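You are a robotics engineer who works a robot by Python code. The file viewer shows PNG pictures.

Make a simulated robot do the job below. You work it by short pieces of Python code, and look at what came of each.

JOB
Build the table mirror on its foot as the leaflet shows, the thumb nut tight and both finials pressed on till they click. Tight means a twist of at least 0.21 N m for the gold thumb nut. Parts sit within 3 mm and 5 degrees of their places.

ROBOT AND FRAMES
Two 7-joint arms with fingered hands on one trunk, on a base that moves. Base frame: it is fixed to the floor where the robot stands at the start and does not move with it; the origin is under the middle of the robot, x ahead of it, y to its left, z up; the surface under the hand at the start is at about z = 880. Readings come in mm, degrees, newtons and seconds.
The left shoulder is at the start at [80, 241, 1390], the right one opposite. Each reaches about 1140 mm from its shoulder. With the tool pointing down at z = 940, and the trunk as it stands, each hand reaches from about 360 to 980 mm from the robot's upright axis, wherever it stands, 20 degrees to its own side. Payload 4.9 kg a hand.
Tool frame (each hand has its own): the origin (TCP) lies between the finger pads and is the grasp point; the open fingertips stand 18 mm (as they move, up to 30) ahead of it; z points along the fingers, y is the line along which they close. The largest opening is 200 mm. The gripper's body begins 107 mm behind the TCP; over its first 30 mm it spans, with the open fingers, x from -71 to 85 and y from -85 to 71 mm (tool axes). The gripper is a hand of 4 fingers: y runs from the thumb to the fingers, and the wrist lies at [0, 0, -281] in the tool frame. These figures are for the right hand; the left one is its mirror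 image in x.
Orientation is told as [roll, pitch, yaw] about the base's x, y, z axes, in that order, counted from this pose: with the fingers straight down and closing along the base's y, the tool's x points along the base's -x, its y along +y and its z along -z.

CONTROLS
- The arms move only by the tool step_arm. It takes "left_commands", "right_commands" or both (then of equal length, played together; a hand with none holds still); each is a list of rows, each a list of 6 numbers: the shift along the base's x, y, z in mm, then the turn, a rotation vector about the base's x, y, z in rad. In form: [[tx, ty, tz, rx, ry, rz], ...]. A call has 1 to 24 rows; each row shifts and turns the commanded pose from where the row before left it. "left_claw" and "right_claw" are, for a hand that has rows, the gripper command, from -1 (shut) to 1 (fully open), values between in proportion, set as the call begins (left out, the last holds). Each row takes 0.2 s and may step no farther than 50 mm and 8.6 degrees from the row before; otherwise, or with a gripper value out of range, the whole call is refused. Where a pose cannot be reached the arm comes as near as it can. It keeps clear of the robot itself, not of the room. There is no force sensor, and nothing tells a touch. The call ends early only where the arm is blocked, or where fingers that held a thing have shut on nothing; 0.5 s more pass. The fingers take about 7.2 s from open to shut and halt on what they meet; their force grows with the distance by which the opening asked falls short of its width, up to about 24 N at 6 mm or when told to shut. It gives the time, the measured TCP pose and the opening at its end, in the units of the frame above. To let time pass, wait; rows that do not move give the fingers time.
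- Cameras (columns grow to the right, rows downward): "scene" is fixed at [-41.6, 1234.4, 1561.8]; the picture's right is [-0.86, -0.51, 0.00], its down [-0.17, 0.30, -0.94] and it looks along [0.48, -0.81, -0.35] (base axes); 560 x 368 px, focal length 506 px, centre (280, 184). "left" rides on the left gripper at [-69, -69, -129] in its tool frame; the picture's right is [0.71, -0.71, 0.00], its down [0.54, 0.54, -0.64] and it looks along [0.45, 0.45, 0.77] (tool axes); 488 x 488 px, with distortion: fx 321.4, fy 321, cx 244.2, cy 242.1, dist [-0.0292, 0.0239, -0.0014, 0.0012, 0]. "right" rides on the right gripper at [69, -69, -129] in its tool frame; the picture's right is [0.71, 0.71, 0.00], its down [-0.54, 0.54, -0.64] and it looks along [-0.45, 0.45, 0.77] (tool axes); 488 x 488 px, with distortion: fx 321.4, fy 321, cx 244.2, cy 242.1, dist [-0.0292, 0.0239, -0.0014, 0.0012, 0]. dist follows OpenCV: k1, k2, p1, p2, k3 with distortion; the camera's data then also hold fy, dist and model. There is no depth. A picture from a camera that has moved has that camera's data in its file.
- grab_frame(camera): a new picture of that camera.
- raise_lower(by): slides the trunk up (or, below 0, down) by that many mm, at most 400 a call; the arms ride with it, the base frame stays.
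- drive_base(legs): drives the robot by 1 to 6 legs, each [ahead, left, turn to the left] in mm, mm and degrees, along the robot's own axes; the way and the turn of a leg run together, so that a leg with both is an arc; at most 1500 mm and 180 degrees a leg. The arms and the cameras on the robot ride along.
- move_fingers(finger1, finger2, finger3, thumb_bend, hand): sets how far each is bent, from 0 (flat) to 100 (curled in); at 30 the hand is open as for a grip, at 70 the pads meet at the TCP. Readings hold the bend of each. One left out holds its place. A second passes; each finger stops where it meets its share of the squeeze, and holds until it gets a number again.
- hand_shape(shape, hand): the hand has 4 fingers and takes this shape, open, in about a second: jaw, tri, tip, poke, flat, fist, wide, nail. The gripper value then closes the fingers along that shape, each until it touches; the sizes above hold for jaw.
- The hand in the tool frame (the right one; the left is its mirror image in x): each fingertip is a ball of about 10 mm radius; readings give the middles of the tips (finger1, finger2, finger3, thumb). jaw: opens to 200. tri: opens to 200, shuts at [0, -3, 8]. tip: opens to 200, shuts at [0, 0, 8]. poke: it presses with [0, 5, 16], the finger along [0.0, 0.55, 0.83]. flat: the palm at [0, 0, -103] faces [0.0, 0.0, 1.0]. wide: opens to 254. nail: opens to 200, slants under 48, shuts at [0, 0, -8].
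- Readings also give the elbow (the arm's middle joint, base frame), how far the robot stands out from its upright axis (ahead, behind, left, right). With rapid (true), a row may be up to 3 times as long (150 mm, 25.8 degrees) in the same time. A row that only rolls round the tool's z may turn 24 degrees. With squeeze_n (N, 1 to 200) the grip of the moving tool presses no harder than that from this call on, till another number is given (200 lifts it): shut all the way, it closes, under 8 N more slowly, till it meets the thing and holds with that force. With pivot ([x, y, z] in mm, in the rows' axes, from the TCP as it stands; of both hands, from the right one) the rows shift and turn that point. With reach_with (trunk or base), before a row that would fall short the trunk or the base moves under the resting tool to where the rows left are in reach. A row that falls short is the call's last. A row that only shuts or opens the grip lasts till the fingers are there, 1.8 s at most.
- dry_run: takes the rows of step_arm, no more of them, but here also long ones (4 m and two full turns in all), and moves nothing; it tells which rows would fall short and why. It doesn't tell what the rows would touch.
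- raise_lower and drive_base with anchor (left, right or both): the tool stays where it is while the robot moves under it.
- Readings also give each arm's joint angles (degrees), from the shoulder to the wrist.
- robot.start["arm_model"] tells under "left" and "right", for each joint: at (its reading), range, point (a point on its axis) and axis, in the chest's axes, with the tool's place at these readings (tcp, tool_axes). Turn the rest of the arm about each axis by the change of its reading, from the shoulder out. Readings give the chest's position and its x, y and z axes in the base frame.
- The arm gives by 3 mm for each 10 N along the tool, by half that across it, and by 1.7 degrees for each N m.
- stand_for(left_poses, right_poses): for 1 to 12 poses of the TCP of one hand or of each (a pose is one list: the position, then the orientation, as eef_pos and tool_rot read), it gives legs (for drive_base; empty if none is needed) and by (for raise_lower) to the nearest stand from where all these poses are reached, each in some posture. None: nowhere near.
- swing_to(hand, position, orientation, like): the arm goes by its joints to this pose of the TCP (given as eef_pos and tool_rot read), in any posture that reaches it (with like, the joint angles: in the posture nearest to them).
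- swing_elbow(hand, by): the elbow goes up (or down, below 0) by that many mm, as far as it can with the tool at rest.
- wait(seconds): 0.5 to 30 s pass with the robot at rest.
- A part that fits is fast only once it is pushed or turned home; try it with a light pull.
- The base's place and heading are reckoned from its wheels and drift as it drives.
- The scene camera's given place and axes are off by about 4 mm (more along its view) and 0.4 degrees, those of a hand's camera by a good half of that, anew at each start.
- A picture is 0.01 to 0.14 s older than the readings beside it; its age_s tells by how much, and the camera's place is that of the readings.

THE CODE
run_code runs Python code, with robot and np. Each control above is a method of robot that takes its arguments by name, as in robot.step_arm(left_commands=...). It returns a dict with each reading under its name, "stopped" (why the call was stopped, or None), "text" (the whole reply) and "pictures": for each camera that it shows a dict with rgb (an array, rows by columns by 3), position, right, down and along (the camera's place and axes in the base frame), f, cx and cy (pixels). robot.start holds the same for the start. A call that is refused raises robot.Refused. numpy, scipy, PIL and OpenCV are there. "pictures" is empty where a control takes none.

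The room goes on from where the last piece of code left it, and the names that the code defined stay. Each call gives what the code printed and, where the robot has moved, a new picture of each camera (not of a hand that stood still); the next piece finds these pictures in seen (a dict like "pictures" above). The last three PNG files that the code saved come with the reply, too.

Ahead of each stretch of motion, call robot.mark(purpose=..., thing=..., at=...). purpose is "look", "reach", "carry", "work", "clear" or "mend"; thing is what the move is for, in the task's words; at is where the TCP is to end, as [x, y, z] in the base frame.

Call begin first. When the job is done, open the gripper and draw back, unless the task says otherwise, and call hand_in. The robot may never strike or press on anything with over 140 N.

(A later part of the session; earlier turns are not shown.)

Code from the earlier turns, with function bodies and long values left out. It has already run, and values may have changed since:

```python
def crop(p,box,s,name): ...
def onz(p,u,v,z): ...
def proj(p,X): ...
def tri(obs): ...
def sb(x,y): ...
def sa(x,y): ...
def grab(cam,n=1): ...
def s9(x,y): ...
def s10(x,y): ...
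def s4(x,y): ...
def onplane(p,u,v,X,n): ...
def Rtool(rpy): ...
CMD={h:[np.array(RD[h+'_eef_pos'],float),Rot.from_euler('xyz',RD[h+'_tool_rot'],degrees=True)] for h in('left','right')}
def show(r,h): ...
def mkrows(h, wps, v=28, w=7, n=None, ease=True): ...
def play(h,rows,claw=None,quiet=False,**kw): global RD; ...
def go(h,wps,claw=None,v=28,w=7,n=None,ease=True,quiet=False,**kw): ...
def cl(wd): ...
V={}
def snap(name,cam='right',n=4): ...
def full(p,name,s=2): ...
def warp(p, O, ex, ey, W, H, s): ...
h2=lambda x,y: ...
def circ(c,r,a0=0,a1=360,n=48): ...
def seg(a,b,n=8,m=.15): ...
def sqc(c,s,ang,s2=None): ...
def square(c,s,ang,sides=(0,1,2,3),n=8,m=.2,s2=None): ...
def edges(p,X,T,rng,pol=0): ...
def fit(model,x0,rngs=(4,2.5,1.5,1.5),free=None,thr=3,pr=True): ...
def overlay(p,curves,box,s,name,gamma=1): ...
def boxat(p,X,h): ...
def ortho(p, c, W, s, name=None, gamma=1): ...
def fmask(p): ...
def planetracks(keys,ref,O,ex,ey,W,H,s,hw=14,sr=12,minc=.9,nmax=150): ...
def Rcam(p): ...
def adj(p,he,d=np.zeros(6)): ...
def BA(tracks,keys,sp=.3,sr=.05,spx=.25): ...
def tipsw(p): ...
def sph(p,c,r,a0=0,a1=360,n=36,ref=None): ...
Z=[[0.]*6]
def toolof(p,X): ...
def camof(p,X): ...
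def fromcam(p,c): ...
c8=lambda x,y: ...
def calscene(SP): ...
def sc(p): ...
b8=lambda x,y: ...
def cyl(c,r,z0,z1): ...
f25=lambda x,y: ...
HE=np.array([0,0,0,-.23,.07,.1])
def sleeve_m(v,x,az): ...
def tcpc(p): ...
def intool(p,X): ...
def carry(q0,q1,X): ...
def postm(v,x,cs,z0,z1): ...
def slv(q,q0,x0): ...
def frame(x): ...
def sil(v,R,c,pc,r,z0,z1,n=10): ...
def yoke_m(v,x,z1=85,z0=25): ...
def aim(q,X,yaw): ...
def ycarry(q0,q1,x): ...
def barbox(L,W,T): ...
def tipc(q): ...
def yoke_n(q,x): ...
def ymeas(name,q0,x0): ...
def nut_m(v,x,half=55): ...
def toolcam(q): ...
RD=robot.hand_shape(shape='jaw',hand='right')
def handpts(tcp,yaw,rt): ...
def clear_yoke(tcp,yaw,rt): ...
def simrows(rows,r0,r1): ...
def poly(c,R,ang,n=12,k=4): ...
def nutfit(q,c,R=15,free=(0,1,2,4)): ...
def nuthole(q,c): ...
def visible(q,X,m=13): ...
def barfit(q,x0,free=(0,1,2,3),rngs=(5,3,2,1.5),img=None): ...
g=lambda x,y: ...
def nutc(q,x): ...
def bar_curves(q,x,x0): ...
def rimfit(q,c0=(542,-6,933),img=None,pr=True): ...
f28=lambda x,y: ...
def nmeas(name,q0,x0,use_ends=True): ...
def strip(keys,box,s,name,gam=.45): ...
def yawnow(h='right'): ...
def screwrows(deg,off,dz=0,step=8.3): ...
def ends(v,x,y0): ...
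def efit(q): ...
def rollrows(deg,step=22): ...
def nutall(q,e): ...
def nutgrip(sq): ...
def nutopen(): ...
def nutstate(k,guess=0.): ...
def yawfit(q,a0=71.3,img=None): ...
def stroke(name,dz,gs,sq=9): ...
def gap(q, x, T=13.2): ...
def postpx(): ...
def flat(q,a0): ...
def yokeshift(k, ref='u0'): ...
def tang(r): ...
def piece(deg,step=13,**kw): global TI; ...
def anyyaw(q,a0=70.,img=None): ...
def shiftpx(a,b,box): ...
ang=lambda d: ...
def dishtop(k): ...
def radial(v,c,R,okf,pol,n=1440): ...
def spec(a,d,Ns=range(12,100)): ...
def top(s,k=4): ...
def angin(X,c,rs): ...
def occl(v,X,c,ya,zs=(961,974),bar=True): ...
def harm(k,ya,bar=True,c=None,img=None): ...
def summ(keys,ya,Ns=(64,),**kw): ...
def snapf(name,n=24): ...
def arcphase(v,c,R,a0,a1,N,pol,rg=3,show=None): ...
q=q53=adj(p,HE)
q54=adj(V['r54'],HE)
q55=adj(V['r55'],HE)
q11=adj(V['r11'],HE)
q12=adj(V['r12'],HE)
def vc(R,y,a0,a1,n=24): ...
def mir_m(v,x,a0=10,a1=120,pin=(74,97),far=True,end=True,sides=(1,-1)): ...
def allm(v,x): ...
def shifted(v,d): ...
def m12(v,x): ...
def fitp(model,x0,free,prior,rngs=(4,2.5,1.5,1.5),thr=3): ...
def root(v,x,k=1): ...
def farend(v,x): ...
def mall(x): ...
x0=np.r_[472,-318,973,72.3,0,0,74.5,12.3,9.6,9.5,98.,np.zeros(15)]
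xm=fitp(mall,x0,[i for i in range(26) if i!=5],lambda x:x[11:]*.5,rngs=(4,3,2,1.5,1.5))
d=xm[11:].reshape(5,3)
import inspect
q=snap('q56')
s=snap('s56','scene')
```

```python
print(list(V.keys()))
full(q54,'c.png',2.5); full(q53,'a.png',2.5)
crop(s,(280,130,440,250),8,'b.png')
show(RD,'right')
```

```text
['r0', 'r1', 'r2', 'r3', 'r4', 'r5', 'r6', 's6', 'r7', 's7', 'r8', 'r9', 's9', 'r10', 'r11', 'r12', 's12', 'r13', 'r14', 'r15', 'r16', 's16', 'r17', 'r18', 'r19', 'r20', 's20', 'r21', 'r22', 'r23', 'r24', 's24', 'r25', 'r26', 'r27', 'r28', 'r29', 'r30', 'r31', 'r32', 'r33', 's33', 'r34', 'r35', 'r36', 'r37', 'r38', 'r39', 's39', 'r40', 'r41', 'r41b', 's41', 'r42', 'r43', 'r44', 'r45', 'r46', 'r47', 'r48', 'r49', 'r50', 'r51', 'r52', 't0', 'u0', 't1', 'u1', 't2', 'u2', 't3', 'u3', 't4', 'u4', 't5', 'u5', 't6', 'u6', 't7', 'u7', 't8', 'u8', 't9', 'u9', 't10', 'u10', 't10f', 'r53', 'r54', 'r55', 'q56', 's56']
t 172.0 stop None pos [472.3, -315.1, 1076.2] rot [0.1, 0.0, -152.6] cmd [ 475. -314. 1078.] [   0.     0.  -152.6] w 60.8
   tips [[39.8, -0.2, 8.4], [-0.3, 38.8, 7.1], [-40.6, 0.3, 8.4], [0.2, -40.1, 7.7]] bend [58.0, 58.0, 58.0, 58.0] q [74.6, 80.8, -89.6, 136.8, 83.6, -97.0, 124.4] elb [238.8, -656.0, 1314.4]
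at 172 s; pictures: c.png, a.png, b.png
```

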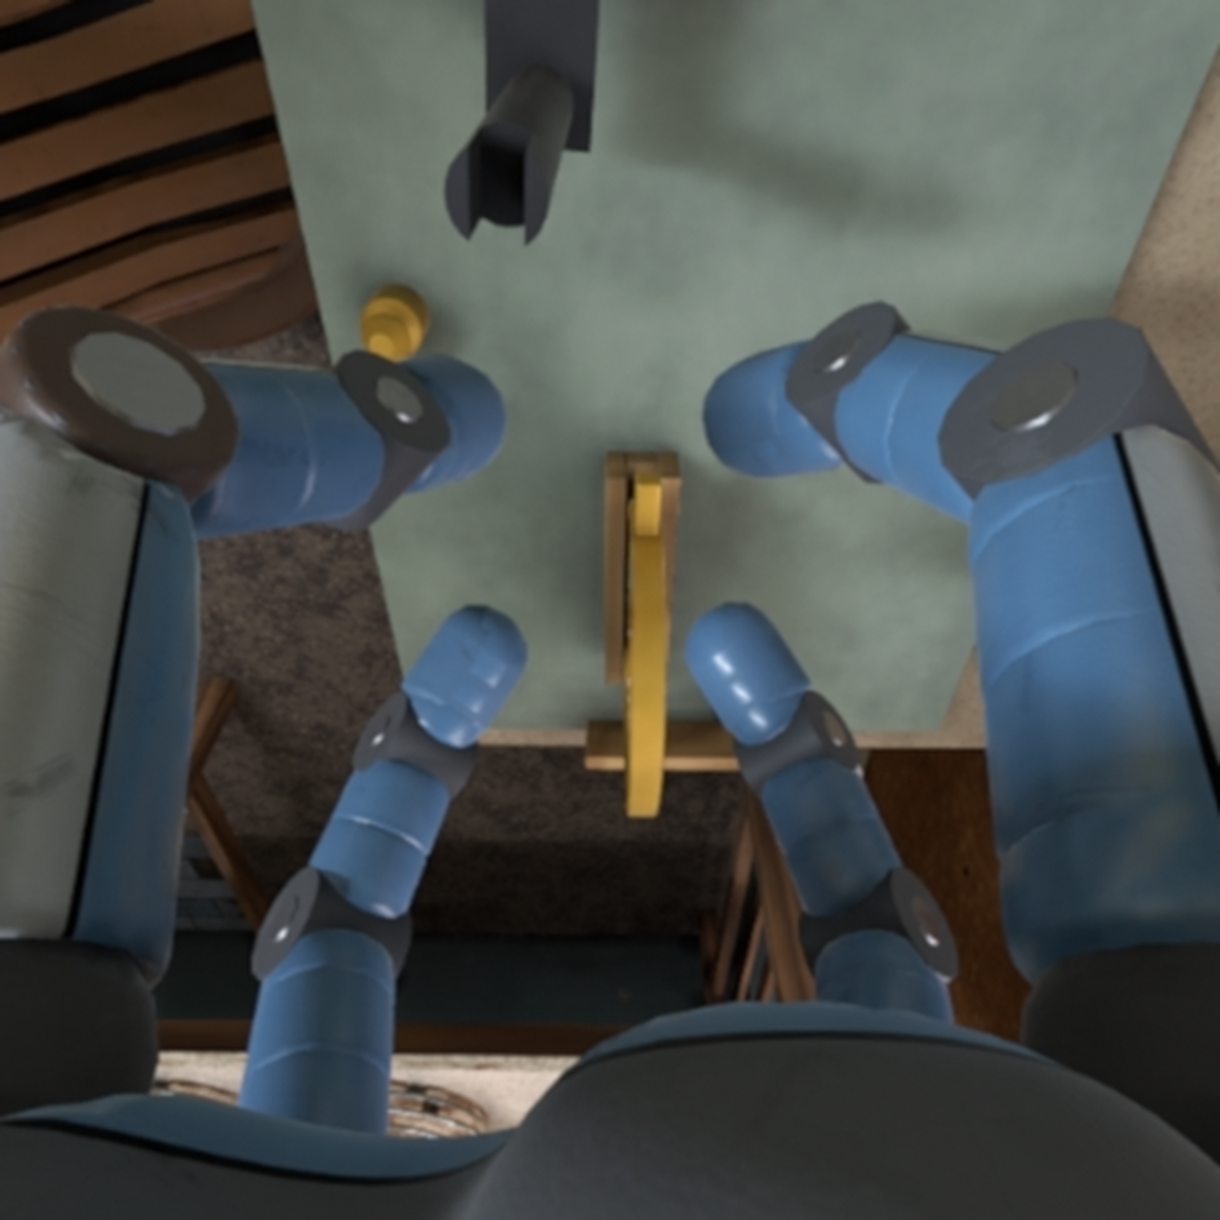

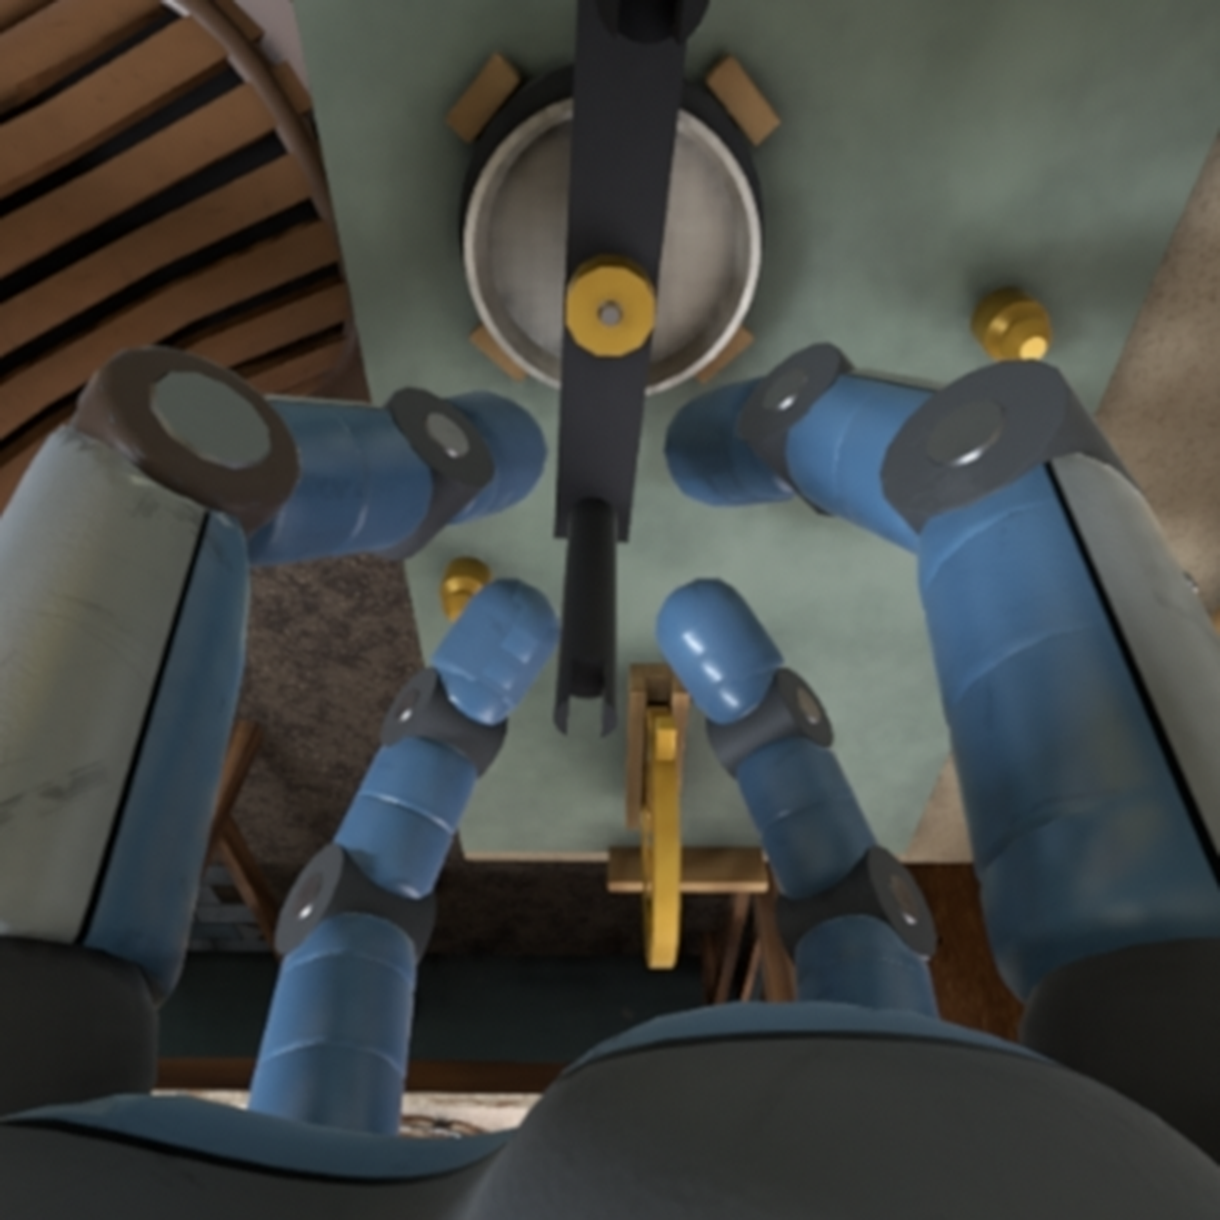

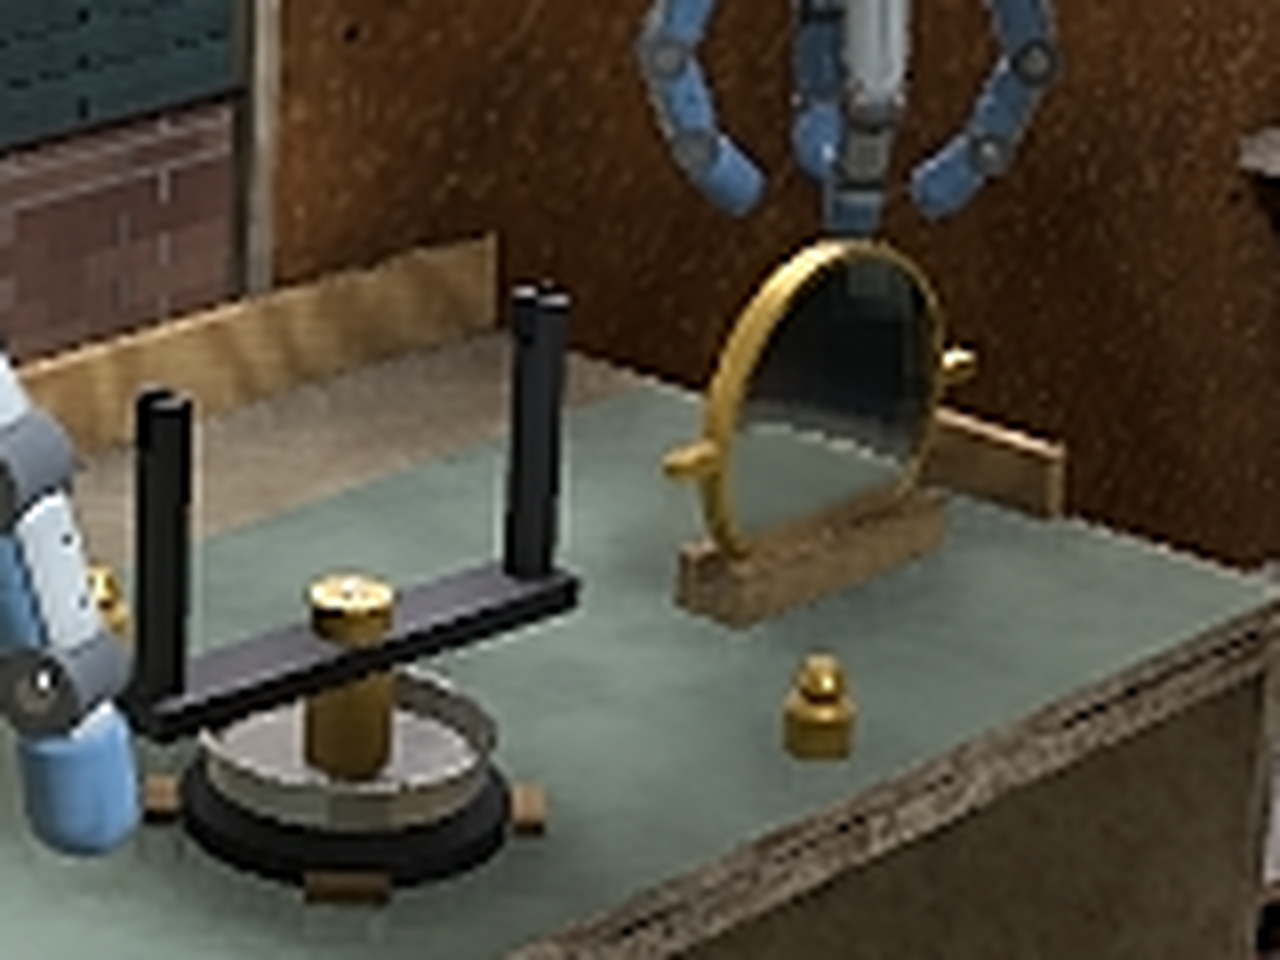

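```python
q56=adj(V['q56'],HE)
x0=np.r_[472.5,-316.5,974,72.3,0,0,74,12.5,9.6,9.6,97.5,np.zeros(6)]
def mdl(x):
    a=shifted(q54,x[11:14]);b=shifted(q53,x[14:17])
    return mir_m(q56,x,20,115,pin=(76,84),end=False)+farend(q56,x)+mir_m(a,x,15,100,sides=(1,-1))+root(a,x)+mir_m(b,x,15,90,sides=(-1,),end=False)[-1:]
x=fit(mdl,x0,free=[0,1,2,3,6,7,8,10,11])
overlay(q56,allm(q56,x),(190,0,300,270),4.5,'a.png');overlay(q54,allm(q54,x),(210,160,310,340),6.5,'b.png');overlay(q53,allm(q53,x),(220,250,310,400),7.5,'c.png')
print(intool(q56,x[:3]),aim(q56,x[:3]+[0,0,40],-152.7),tcpc(q56))
```

```text
fit [471.18, -319.02, 969.32, 71.83, 0.0, 0.0, 75.87, 13.62, 9.97, 9.6, 100.16, 1.0, 0.0, 0.0, 0.0, 0.0, 0.0] n 193 mad px 0.19
[ -2.2   3.1 107.4] [ 474.3 -319.4 1010.6] [ 471.6 -315.1 1076.7]
at 172 s; pictures: a.png, b.png, c.png
```

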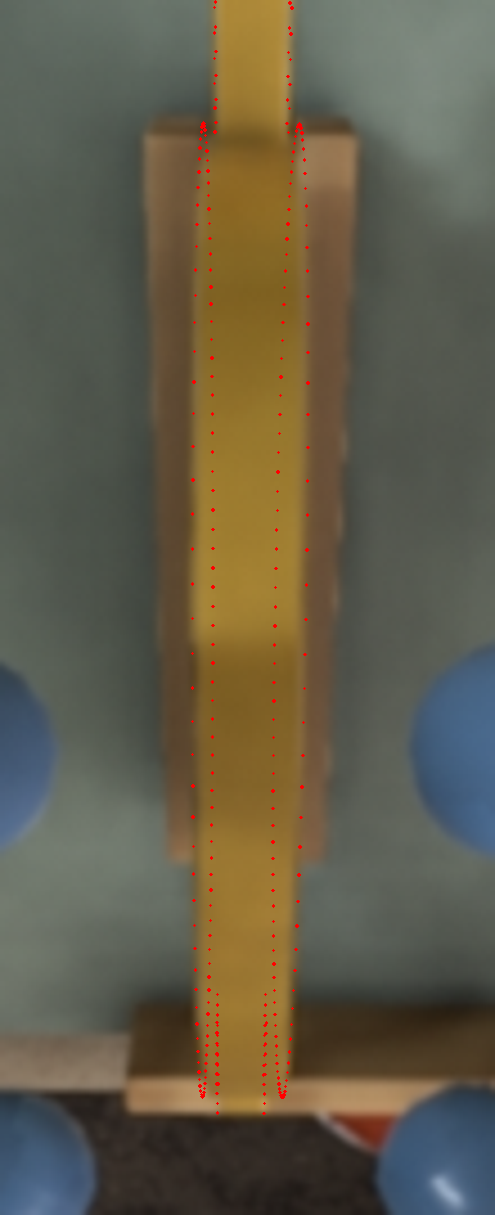

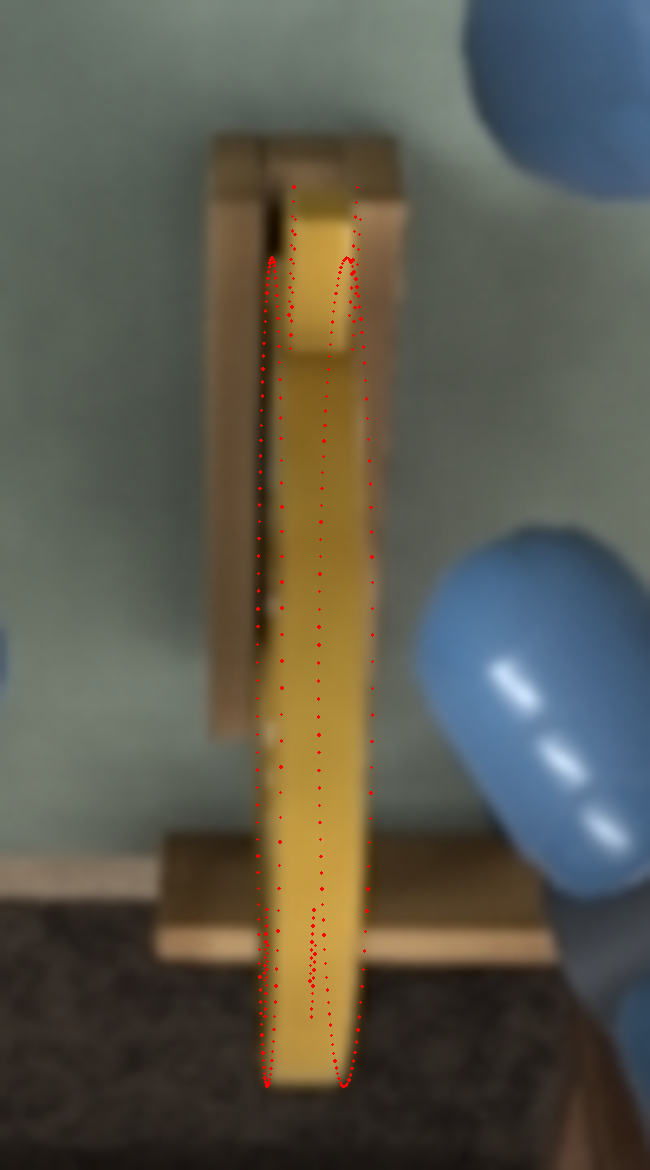

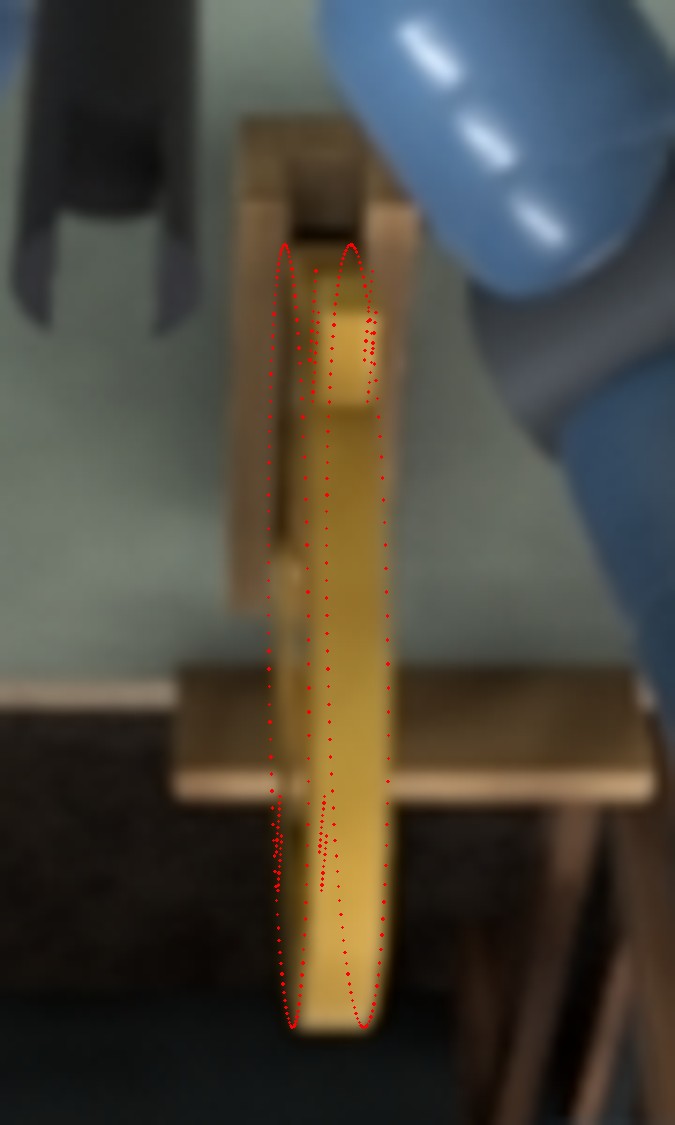

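```python
robot.mark(purpose="reach",thing="mirror",at=[472.5,-317.5,1011])
go('right',[([475.2,-317.3,1050],-152.8),([475.2,-317.3,1012],-152.8)],claw=cl(42),v=20)
q57=adj(snap('r57'),HE);full(q57,'a.png',2.5)
print(tcpc(q57),tcpc(q57)-tcpc(q56))
```

```text
t 173.6 stop None pos [471.7, -318.1, 1012.7] rot [0.0, -0.2, -153.0] cmd [ 475.2 -317.3 1012. ] [   0.     0.  -152.8] w 41.8
   tips [[31.1, 0.0, 7.8], [0.0, 31.3, 8.4], [-31.0, 0.3, 7.7], [0.6, -31.1, 9.7]] bend [61.0, 61.0, 61.0, 62.0] q [76.1, 77.0, -97.9, 135.3, 75.2, -93.8, 122.7] elb [222.5, -654.2, 1278.9]
[ 470.4 -318.  1012.2] [ -1.3  -2.9 -64.5]
at 174 s; pictures: scene, right, a.png
```

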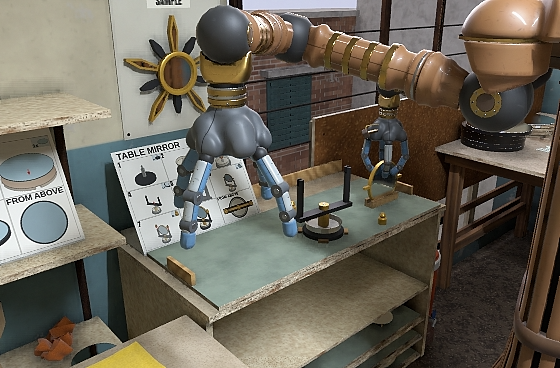

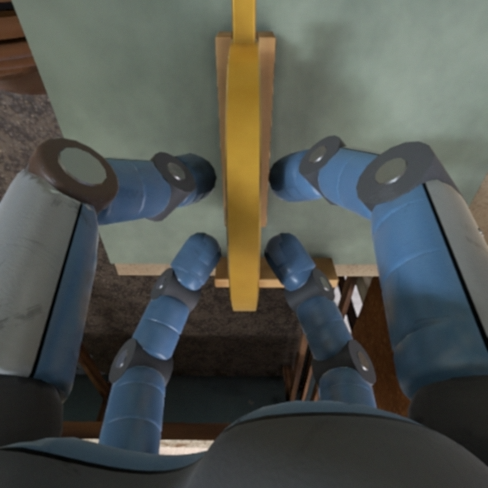

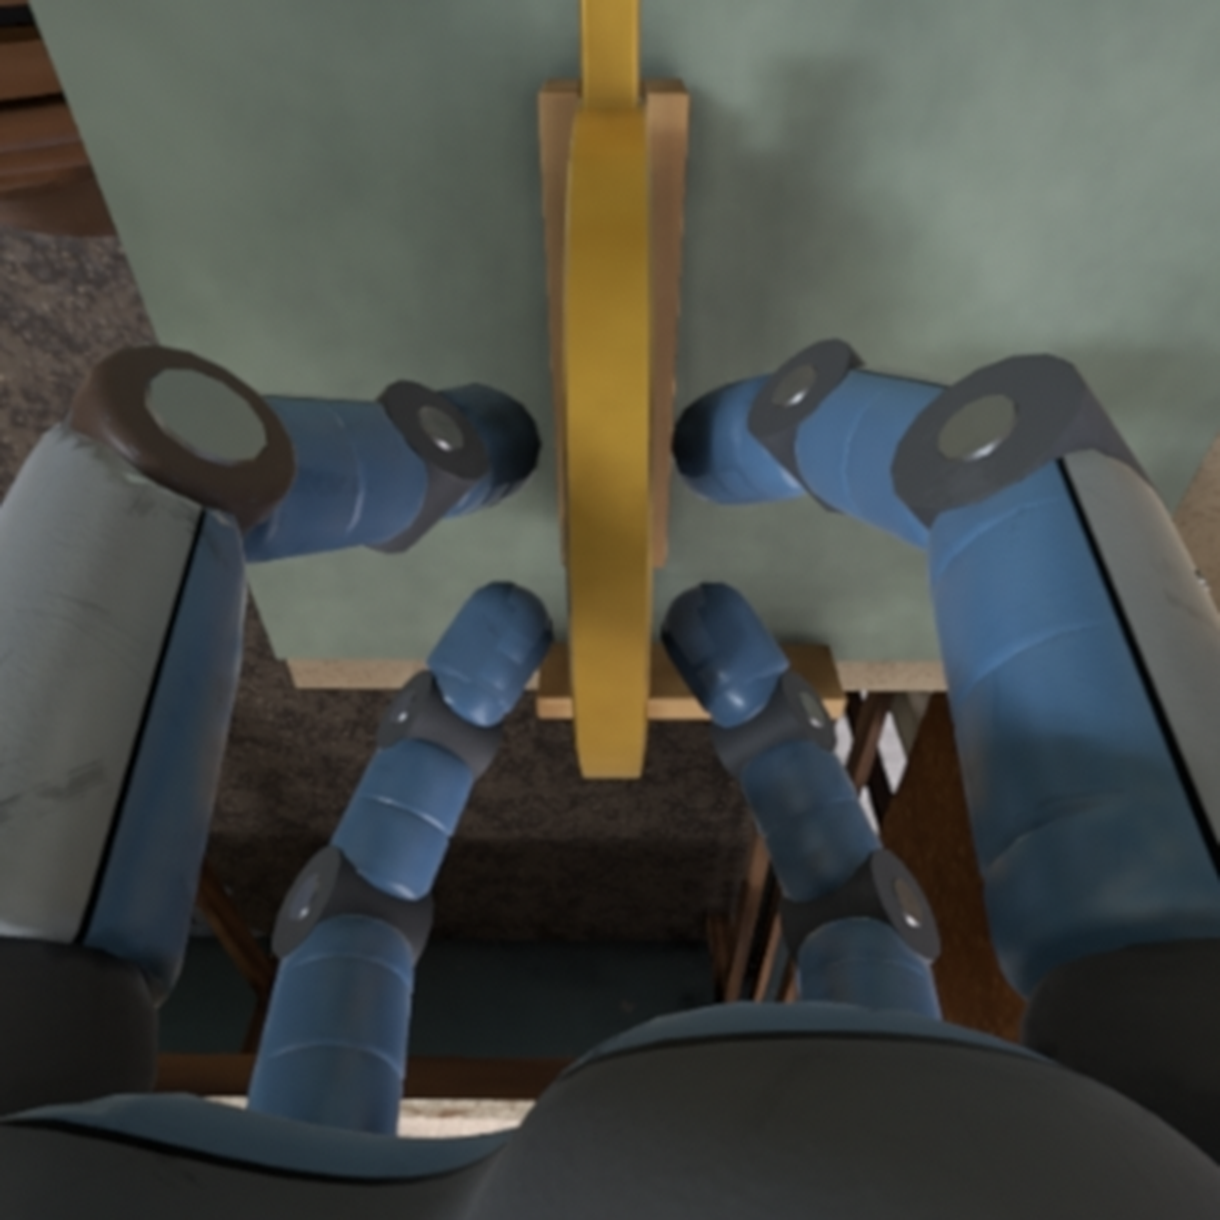

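```python
play('right',Z,claw=-1,squeeze_n=20)
q58=adj(snap('r58'),HE);full(q58,'a.png',2.5)
print(Z)
```

```text
t 175.7 stop None pos [470.5, -319.0, 1012.5] rot [0.0, -0.1, -152.9] cmd [ 475.2 -317.3 1012. ] [   0.     0.  -152.8] w 22.2
   tips [[17.3, 3.9, 6.2], [3.1, 17.9, 5.6], [-15.4, -3.4, 4.9], [-0.9, -16.8, 6.7]] bend [68.0, 68.0, 69.0, 66.0] q [76.2, 76.9, -98.0, 135.4, 75.1, -93.7, 122.5] elb [223.3, -654.2, 1279.1]
[[0.0, 0.0, 0.0, 0.0, 0.0, 0.0]]
at 176 s; pictures: scene, right, a.png
```

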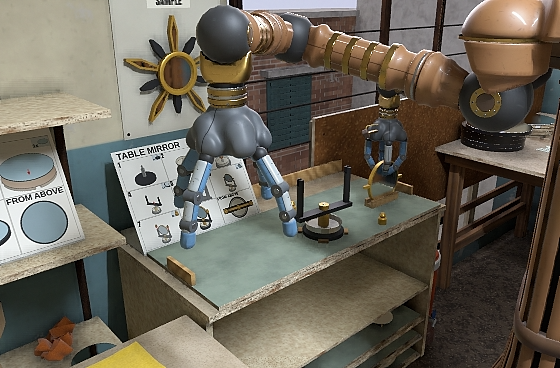

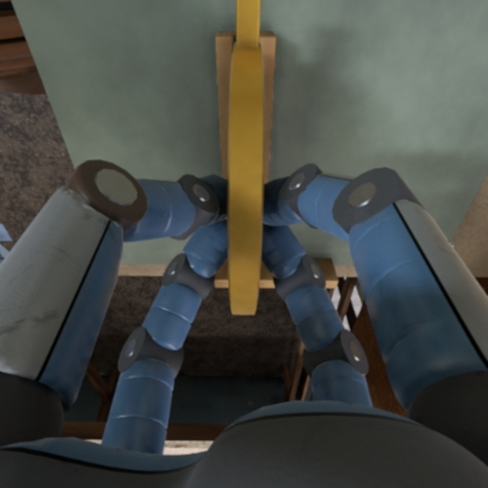

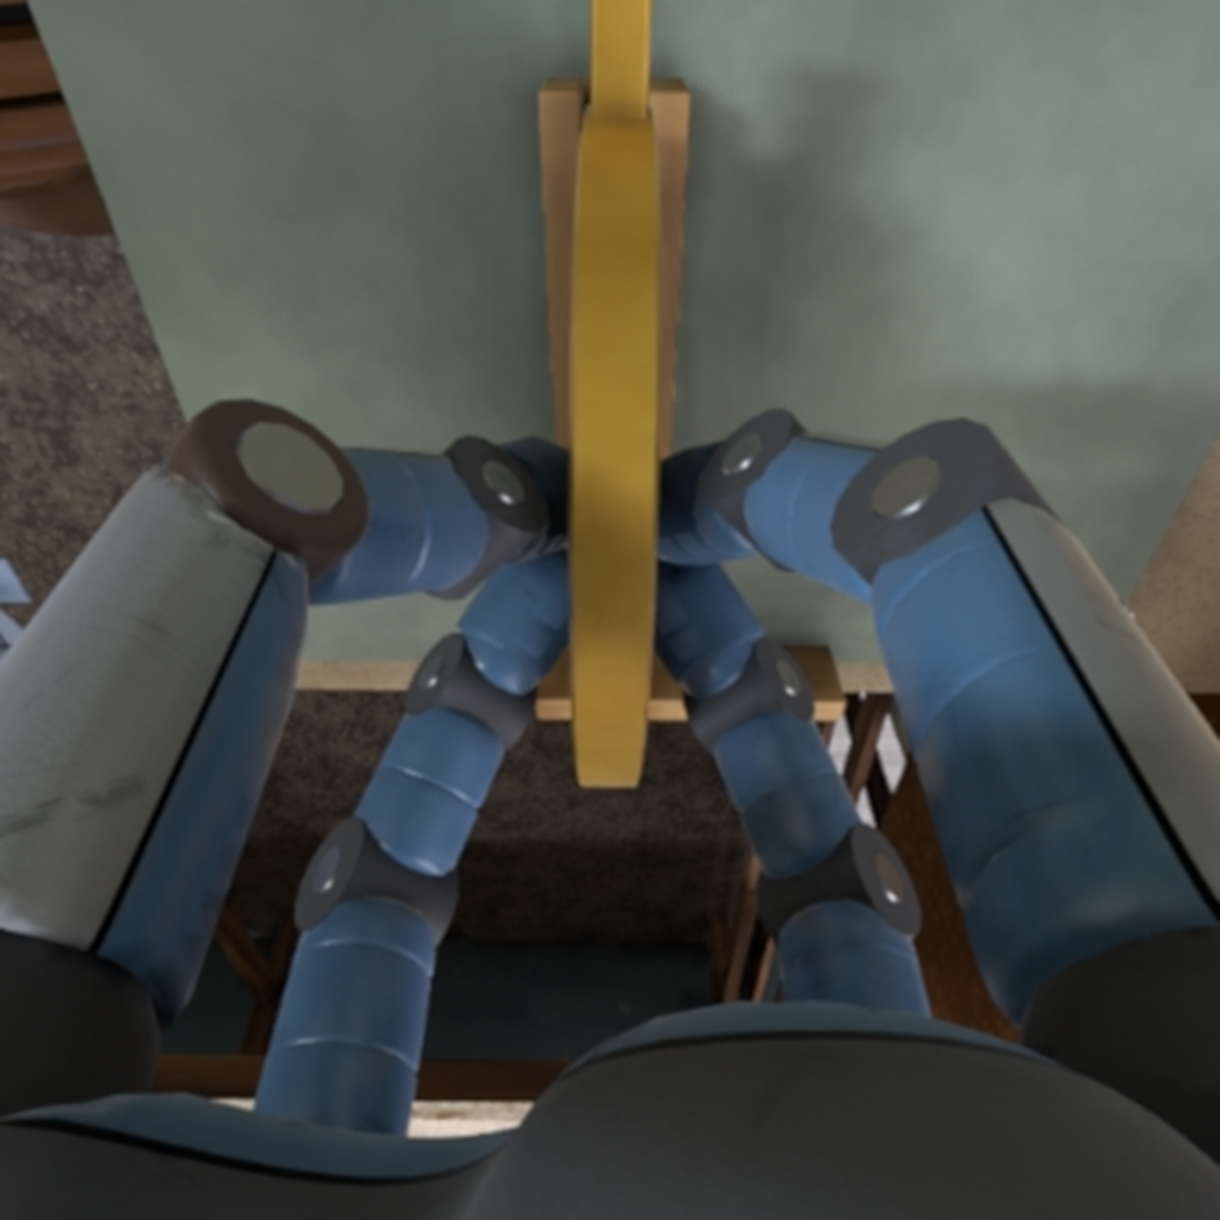

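```python
robot.mark(purpose="carry",thing="mirror",at=[542,-5,1110])
go('right',[([475.2,-317.3,1062],-152.8)],v=10)
q59=adj(snap('r59'),HE);full(q59,'a.png',2.5);s59=snap('s59','scene');crop(s59,(280,110,440,250),8,'b.png')
```

```text
t 178.3 stop None pos [472.1, -319.1, 1061.8] rot [0.0, -0.1, -153.0] cmd [ 475.2 -317.3 1062. ] [   0.     0.  -152.8] w 22.2
   tips [[17.4, 3.3, 6.3], [2.3, 17.8, 5.3], [-16.3, -1.8, 6.4], [-1.0, -17.6, 6.3]] bend [68.0, 68.0, 69.0, 66.0] q [75.4, 79.9, -91.5, 136.5, 81.8, -96.3, 123.8] elb [233.3, -651.9, 1306.2]
at 178 s; pictures: scene, right, a.png, b.png
```

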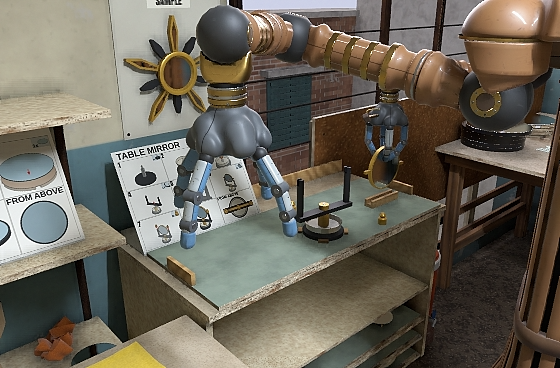

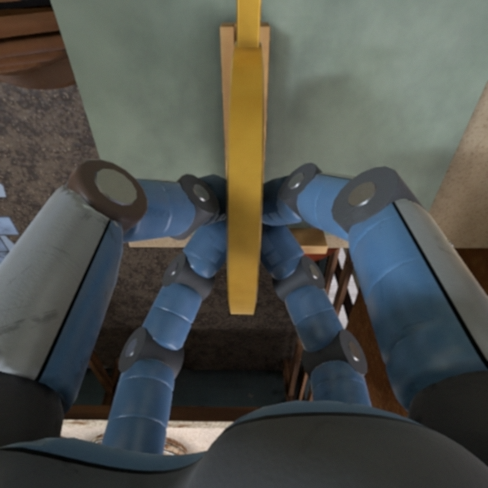

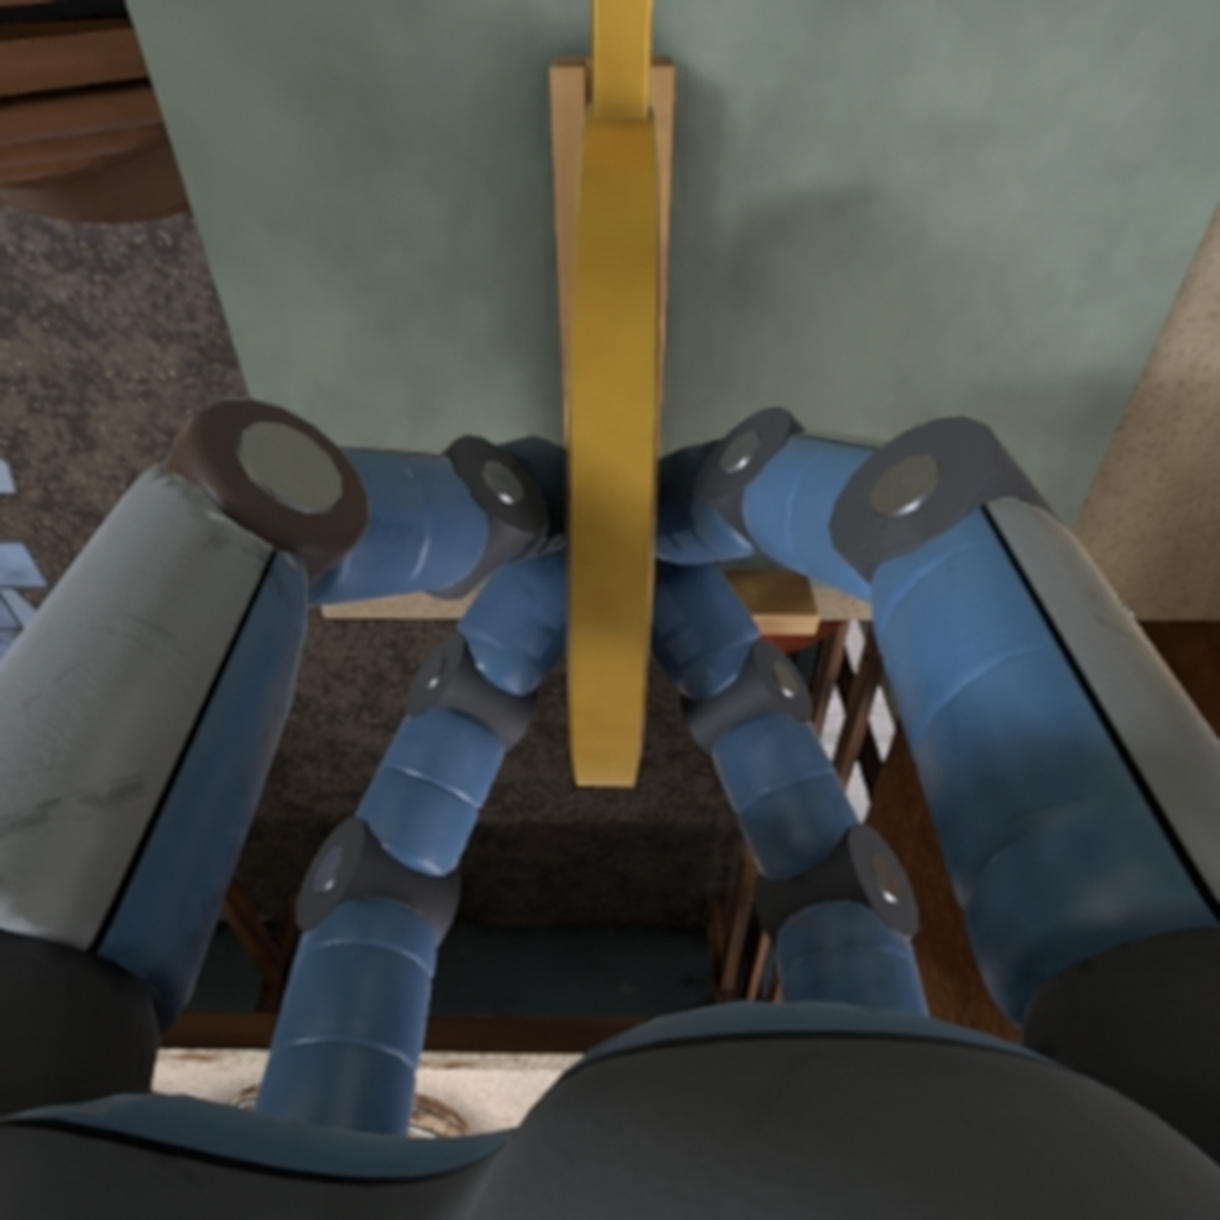

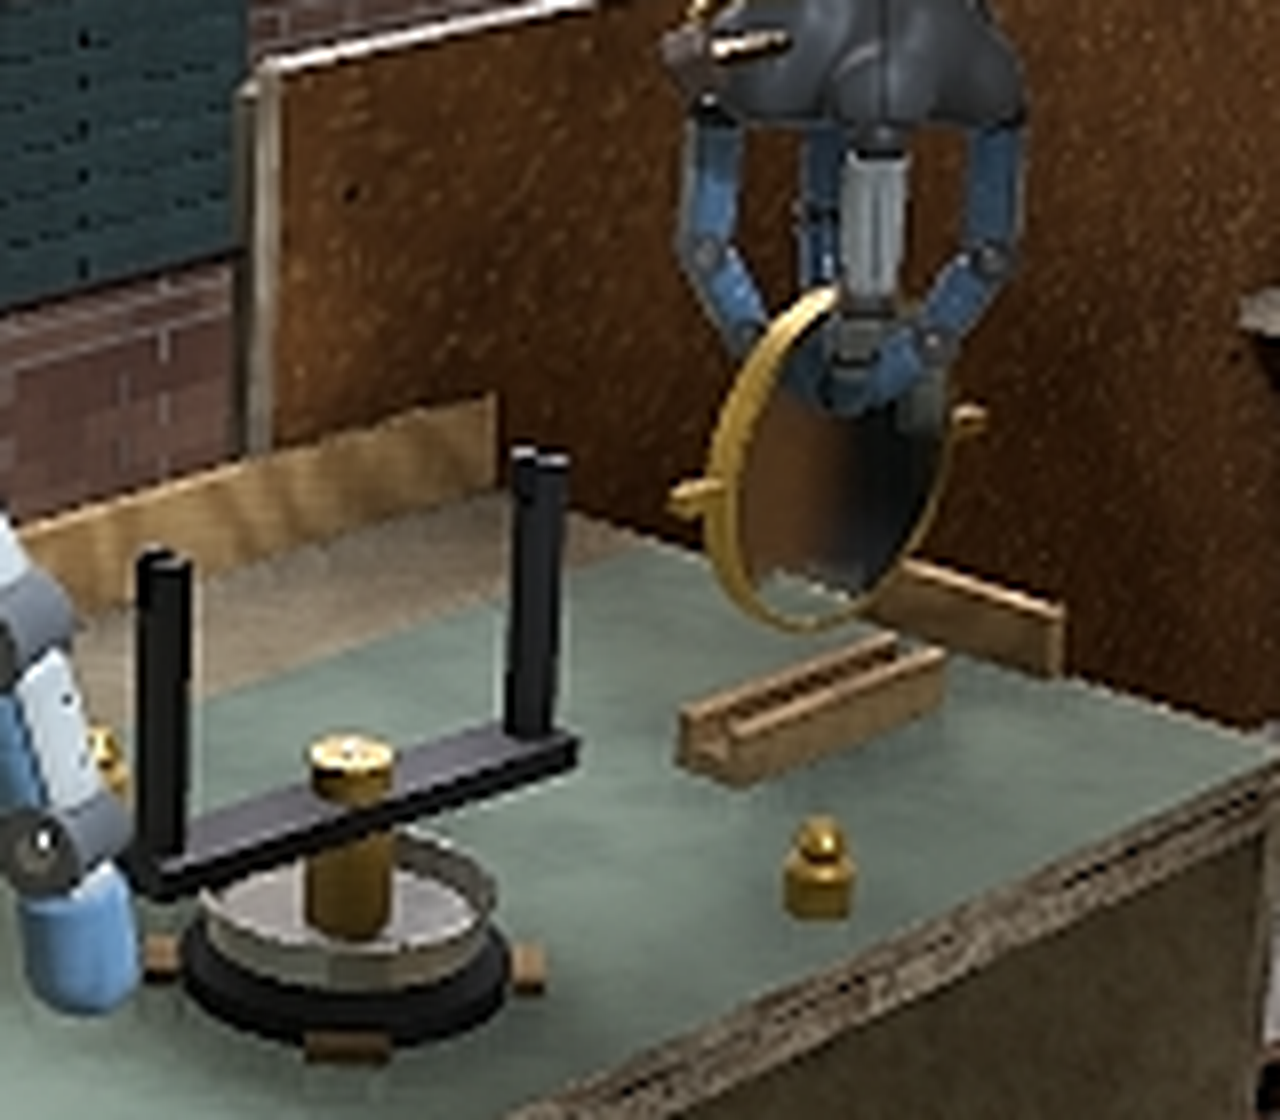

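```python
x0=np.r_[472,-317.5,974,72.1,0,0,74,12.8,9.6,9.6,98,np.zeros(6)]
def rootm(v,x):
    F,Rm,c=frame(x);R,t,pw,ph,Lp=x[6:11];e=np.sqrt(R*R-ph*ph/4);return [(v,F(seg([e,-pw/2,ph/2],[e,pw/2,ph/2],10,.25)))]
def mdl(x):
    a=shifted(q57,x[11]*np.array([.95,-.3,0]))
    return mir_m(q56,x,20,115,pin=(77,84),end=False)+farend(q56,x)+rootm(q56,x)+mir_m(a,x,20,110,pin=(77,86),end=False)+rootm(a,x)
xs=fit(mdl,x0,free=[0,1,2,3,4,6,7,8,10,11],thr=2)
a=shifted(q57,xs[11]*np.array([.95,-.3,0]))
overlay(a,allm(a,xs)+[m[1] for m in rootm(a,xs)],(190,0,300,330),3.6,'a.png');overlay(q56,allm(q56,xs)+[m[1] for m in rootm(a,xs)],(190,0,300,270),4.5,'b.png')
x1=xs.copy();x1[:3]=carry(a,q59,xs[:3]);x1[3]-=1.3
def mh(v): return lambda x: mir_m(v,x,20,110,pin=(77,86),end=False)+rootm(v,x)
x59=fit(mh(q59),x1,free=[0,1,2,3,4],rngs=(6,4,2.5,1.5),thr=2)
overlay(q59,allm(q59,x59)+[m[1] for m in rootm(a,x59)],(190,0,300,330),3.6,'c.png')
print(intool(q59,x59[:3]),x59[:3]-tcpc(q59))
```

```text
fit [470.07, -328.09, 955.51, 72.7, -1.06, 0.0, 80.98, 14.09, 10.94, 9.6, 103.4, 1.25, 0.0, 0.0, 0.0, 0.0, 0.0] n 160 mad px 0.32
fit [467.9, -325.55, 1008.28, 70.09, 1.34, 0.0, 80.98, 14.09, 10.94, 9.6, 103.4, 1.25, 0.0, 0.0, 0.0, 0.0, 0.0] n 77 mad px 0.19
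[-7.8  5.3 54.1] [ -4.7  -8.4 -54.1]
at 178 s; pictures: a.png, b.png, c.png
```

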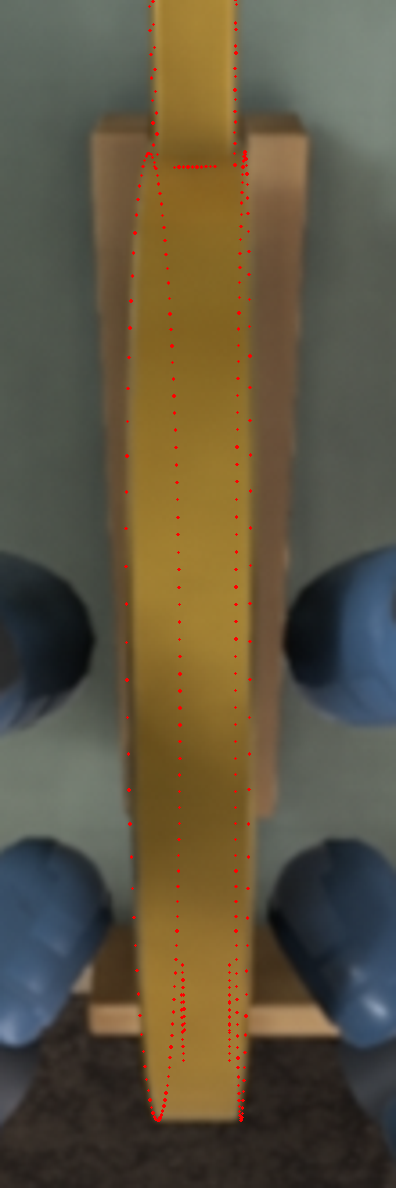

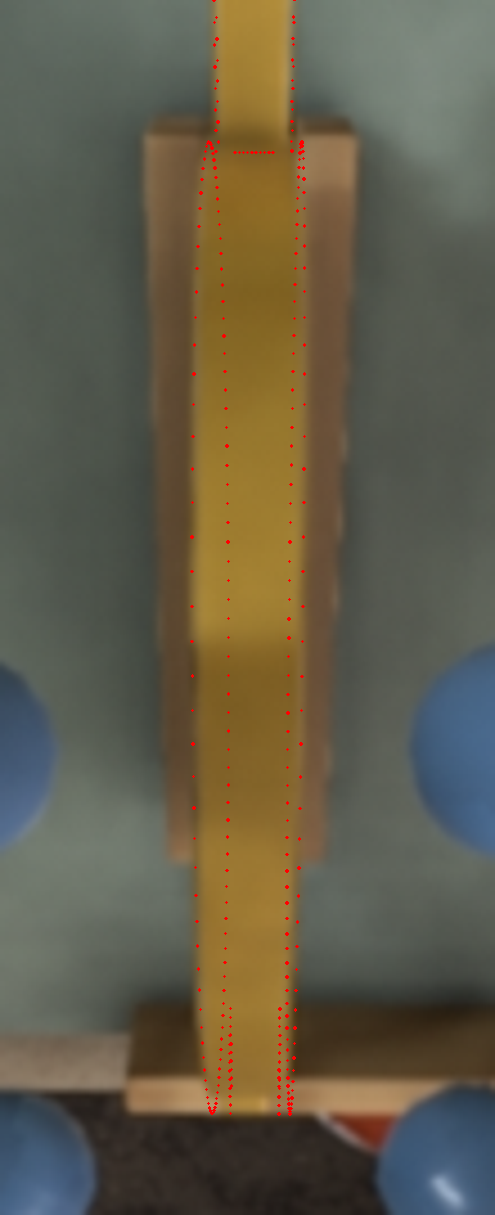

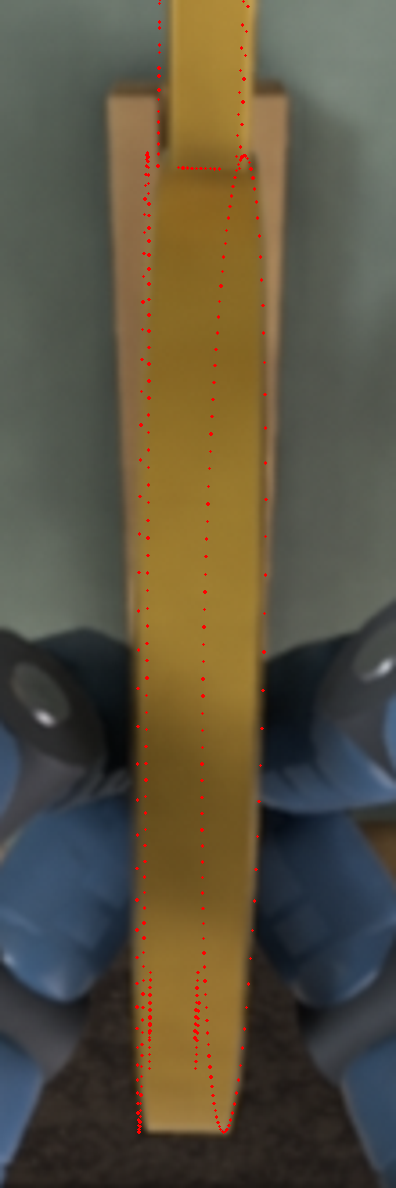

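```python
def prof(q,u,r0,r1,w=2):
    a=q['rgb'][r0:r1,u-w:u+w+1].astype(float).mean(1)
    print([(r0+i,*np.round(x).astype(int).tolist()) for i,x in enumerate(a)])
prof(q56,246,22,40);prof(q56,243,238,252)
prof(q57,244,36,52);prof(q57,244,306,316)
prof(q59,247,40,56);prof(q59,242,310,320)
prof(q54,259,186,197);prof(q54,259,209,219);prof(q54,257,322,331)
prof(q53,266,283,295,1);prof(q53,266,299,308,1);prof(q53,264,383,392,1)
S59=sc(s59)
x0=np.r_[471.5,-319,1024,71,0,0,74,12.8,9.6,9.6,98]
overlay(S59,allm(S59,x0),(355,135,410,195),18,'a.png')
crop(S59,(355,135,410,195),18,'b.png')
```

```text
[(22, 155, 121, 50), (23, 153, 119, 49), (24, 150, 117, 48), (25, 147, 114, 47), (26, 142, 110, 45), (27, 135, 104, 43), (28, 127, 97, 40), (29, 120, 92, 37), (30, 114, 87, 34), (31, 113, 85, 33), (32, 116, 86, 34), (33, 121, 89, 35), (34, 126, 93, 37), (35, 129, 95, 37), (36, 132, 97, 37), (37, 135, 100, 37), (38, 138, 102, 38), (39, 139, 102, 37)]
[(238, 146, 110, 49), (239, 145, 110, 49), (240, 147, 111, 51), (241, 149, 113, 53), (242, 151, 116, 54), (243, 157, 121, 56), (244, 168, 130, 61), (245, 172, 134, 64), (246, 158, 124, 64), (247, 113, 87, 45), (248, 68, 52, 29), (249, 50, 39, 29), (250, 47, 39, 33), (251, 49, 42, 37)]
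[(36, 134, 103, 43), (37, 132, 102, 42), (38, 128, 99, 41), (39, 124, 95, 39), (40, 120, 92, 38), (41, 119, 91, 37), (42, 116, 88, 35), (43, 114, 85, 32), (44, 117, 85, 31), (45, 120, 87, 32), (46, 123, 90, 33), (47, 127, 93, 34), (48, 131, 95, 34), (49, 133, 97, 35), (50, 134, 98, 35), (51, 135, 98, 34)]
[(306, 154, 120, 61), (307, 153, 120, 63), (308, 152, 121, 67), (309, 148, 120, 72), (310, 128, 105, 67), (311, 84, 68, 43), (312, 51, 41, 27), (313, 47, 39, 31), (314, 50, 43, 37), (315, 50, 43, 37)]
[(40, 140, 107, 45), (41, 135, 103, 42), (42, 131, 100, 41), (43, 128, 97, 40), (44, 125, 95, 39), (45, 124, 94, 38), (46, 121, 92, 37), (47, 117, 87, 32), (48, 116, 84, 30), (49, 119, 86, 31), (50, 124, 89, 32), (51, 129, 93, 33), (52, 133, 96, 34), (53, 137, 99, 35), (54, 138, 99, 34), (55, 137, 99, 34)]
[(310, 157, 124, 66), (311, 159, 126, 70), (312, 161, 131, 79), (313, 150, 124, 82), (314, 105, 86, 56), (315, 60, 47, 30), (316, 46, 37, 29), (317, 45, 37, 32), (318, 44, 37, 33), (319, 43, 36, 32)]
[(186, 107, 86, 60), (187, 109, 87, 59), (188, 109, 87, 53), (189, 109, 87, 45), (190, 110, 88, 37), (191, 112, 89, 34), (192, 117, 92, 31), (193, 138, 108, 40), (194, 171, 135, 58), (195, 190, 150, 66), (196, 194, 152, 65)]
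[(209, 173, 134, 57), (210, 165, 128, 53), (211, 158, 121, 50), (212, 153, 117, 49), (213, 142, 108, 45), (214, 120, 87, 27), (215, 112, 80, 22), (216, 116, 84, 25), (217, 120, 87, 27), (218, 124, 91, 29)]
[(322, 183, 145, 67), (323, 181, 144, 69), (324, 177, 142, 74), (325, 164, 135, 77), (326, 124, 101, 60), (327, 72, 58, 34), (328, 47, 37, 26), (329, 46, 39, 33), (330, 47, 40, 35)]
[(283, 68, 49, 24), (284, 76, 55, 23), (285, 82, 59, 20), (286, 96, 72, 26), (287, 113, 89, 36), (288, 119, 94, 36), (289, 120, 95, 33), (290, 125, 97, 32), (291, 147, 115, 43), (292, 179, 140, 61), (293, 194, 151, 66), (294, 195, 151, 64)]
[(299, 180, 138, 57), (300, 174, 133, 55), (301, 169, 129, 53), (302, 164, 125, 53), (303, 150, 114, 47), (304, 124, 90, 29), (305, 113, 81, 23), (306, 117, 85, 27), (307, 120, 89, 30)]
[(383, 189, 149, 73), (384, 191, 152, 79), (385, 186, 151, 87), (386, 154, 127, 77), (387, 88, 70, 39), (388, 27, 19, 6), (389, 14, 13, 9), (390, 15, 17, 16), (391, 16, 18, 18)]
at 178 s; pictures: a.png, b.png
```

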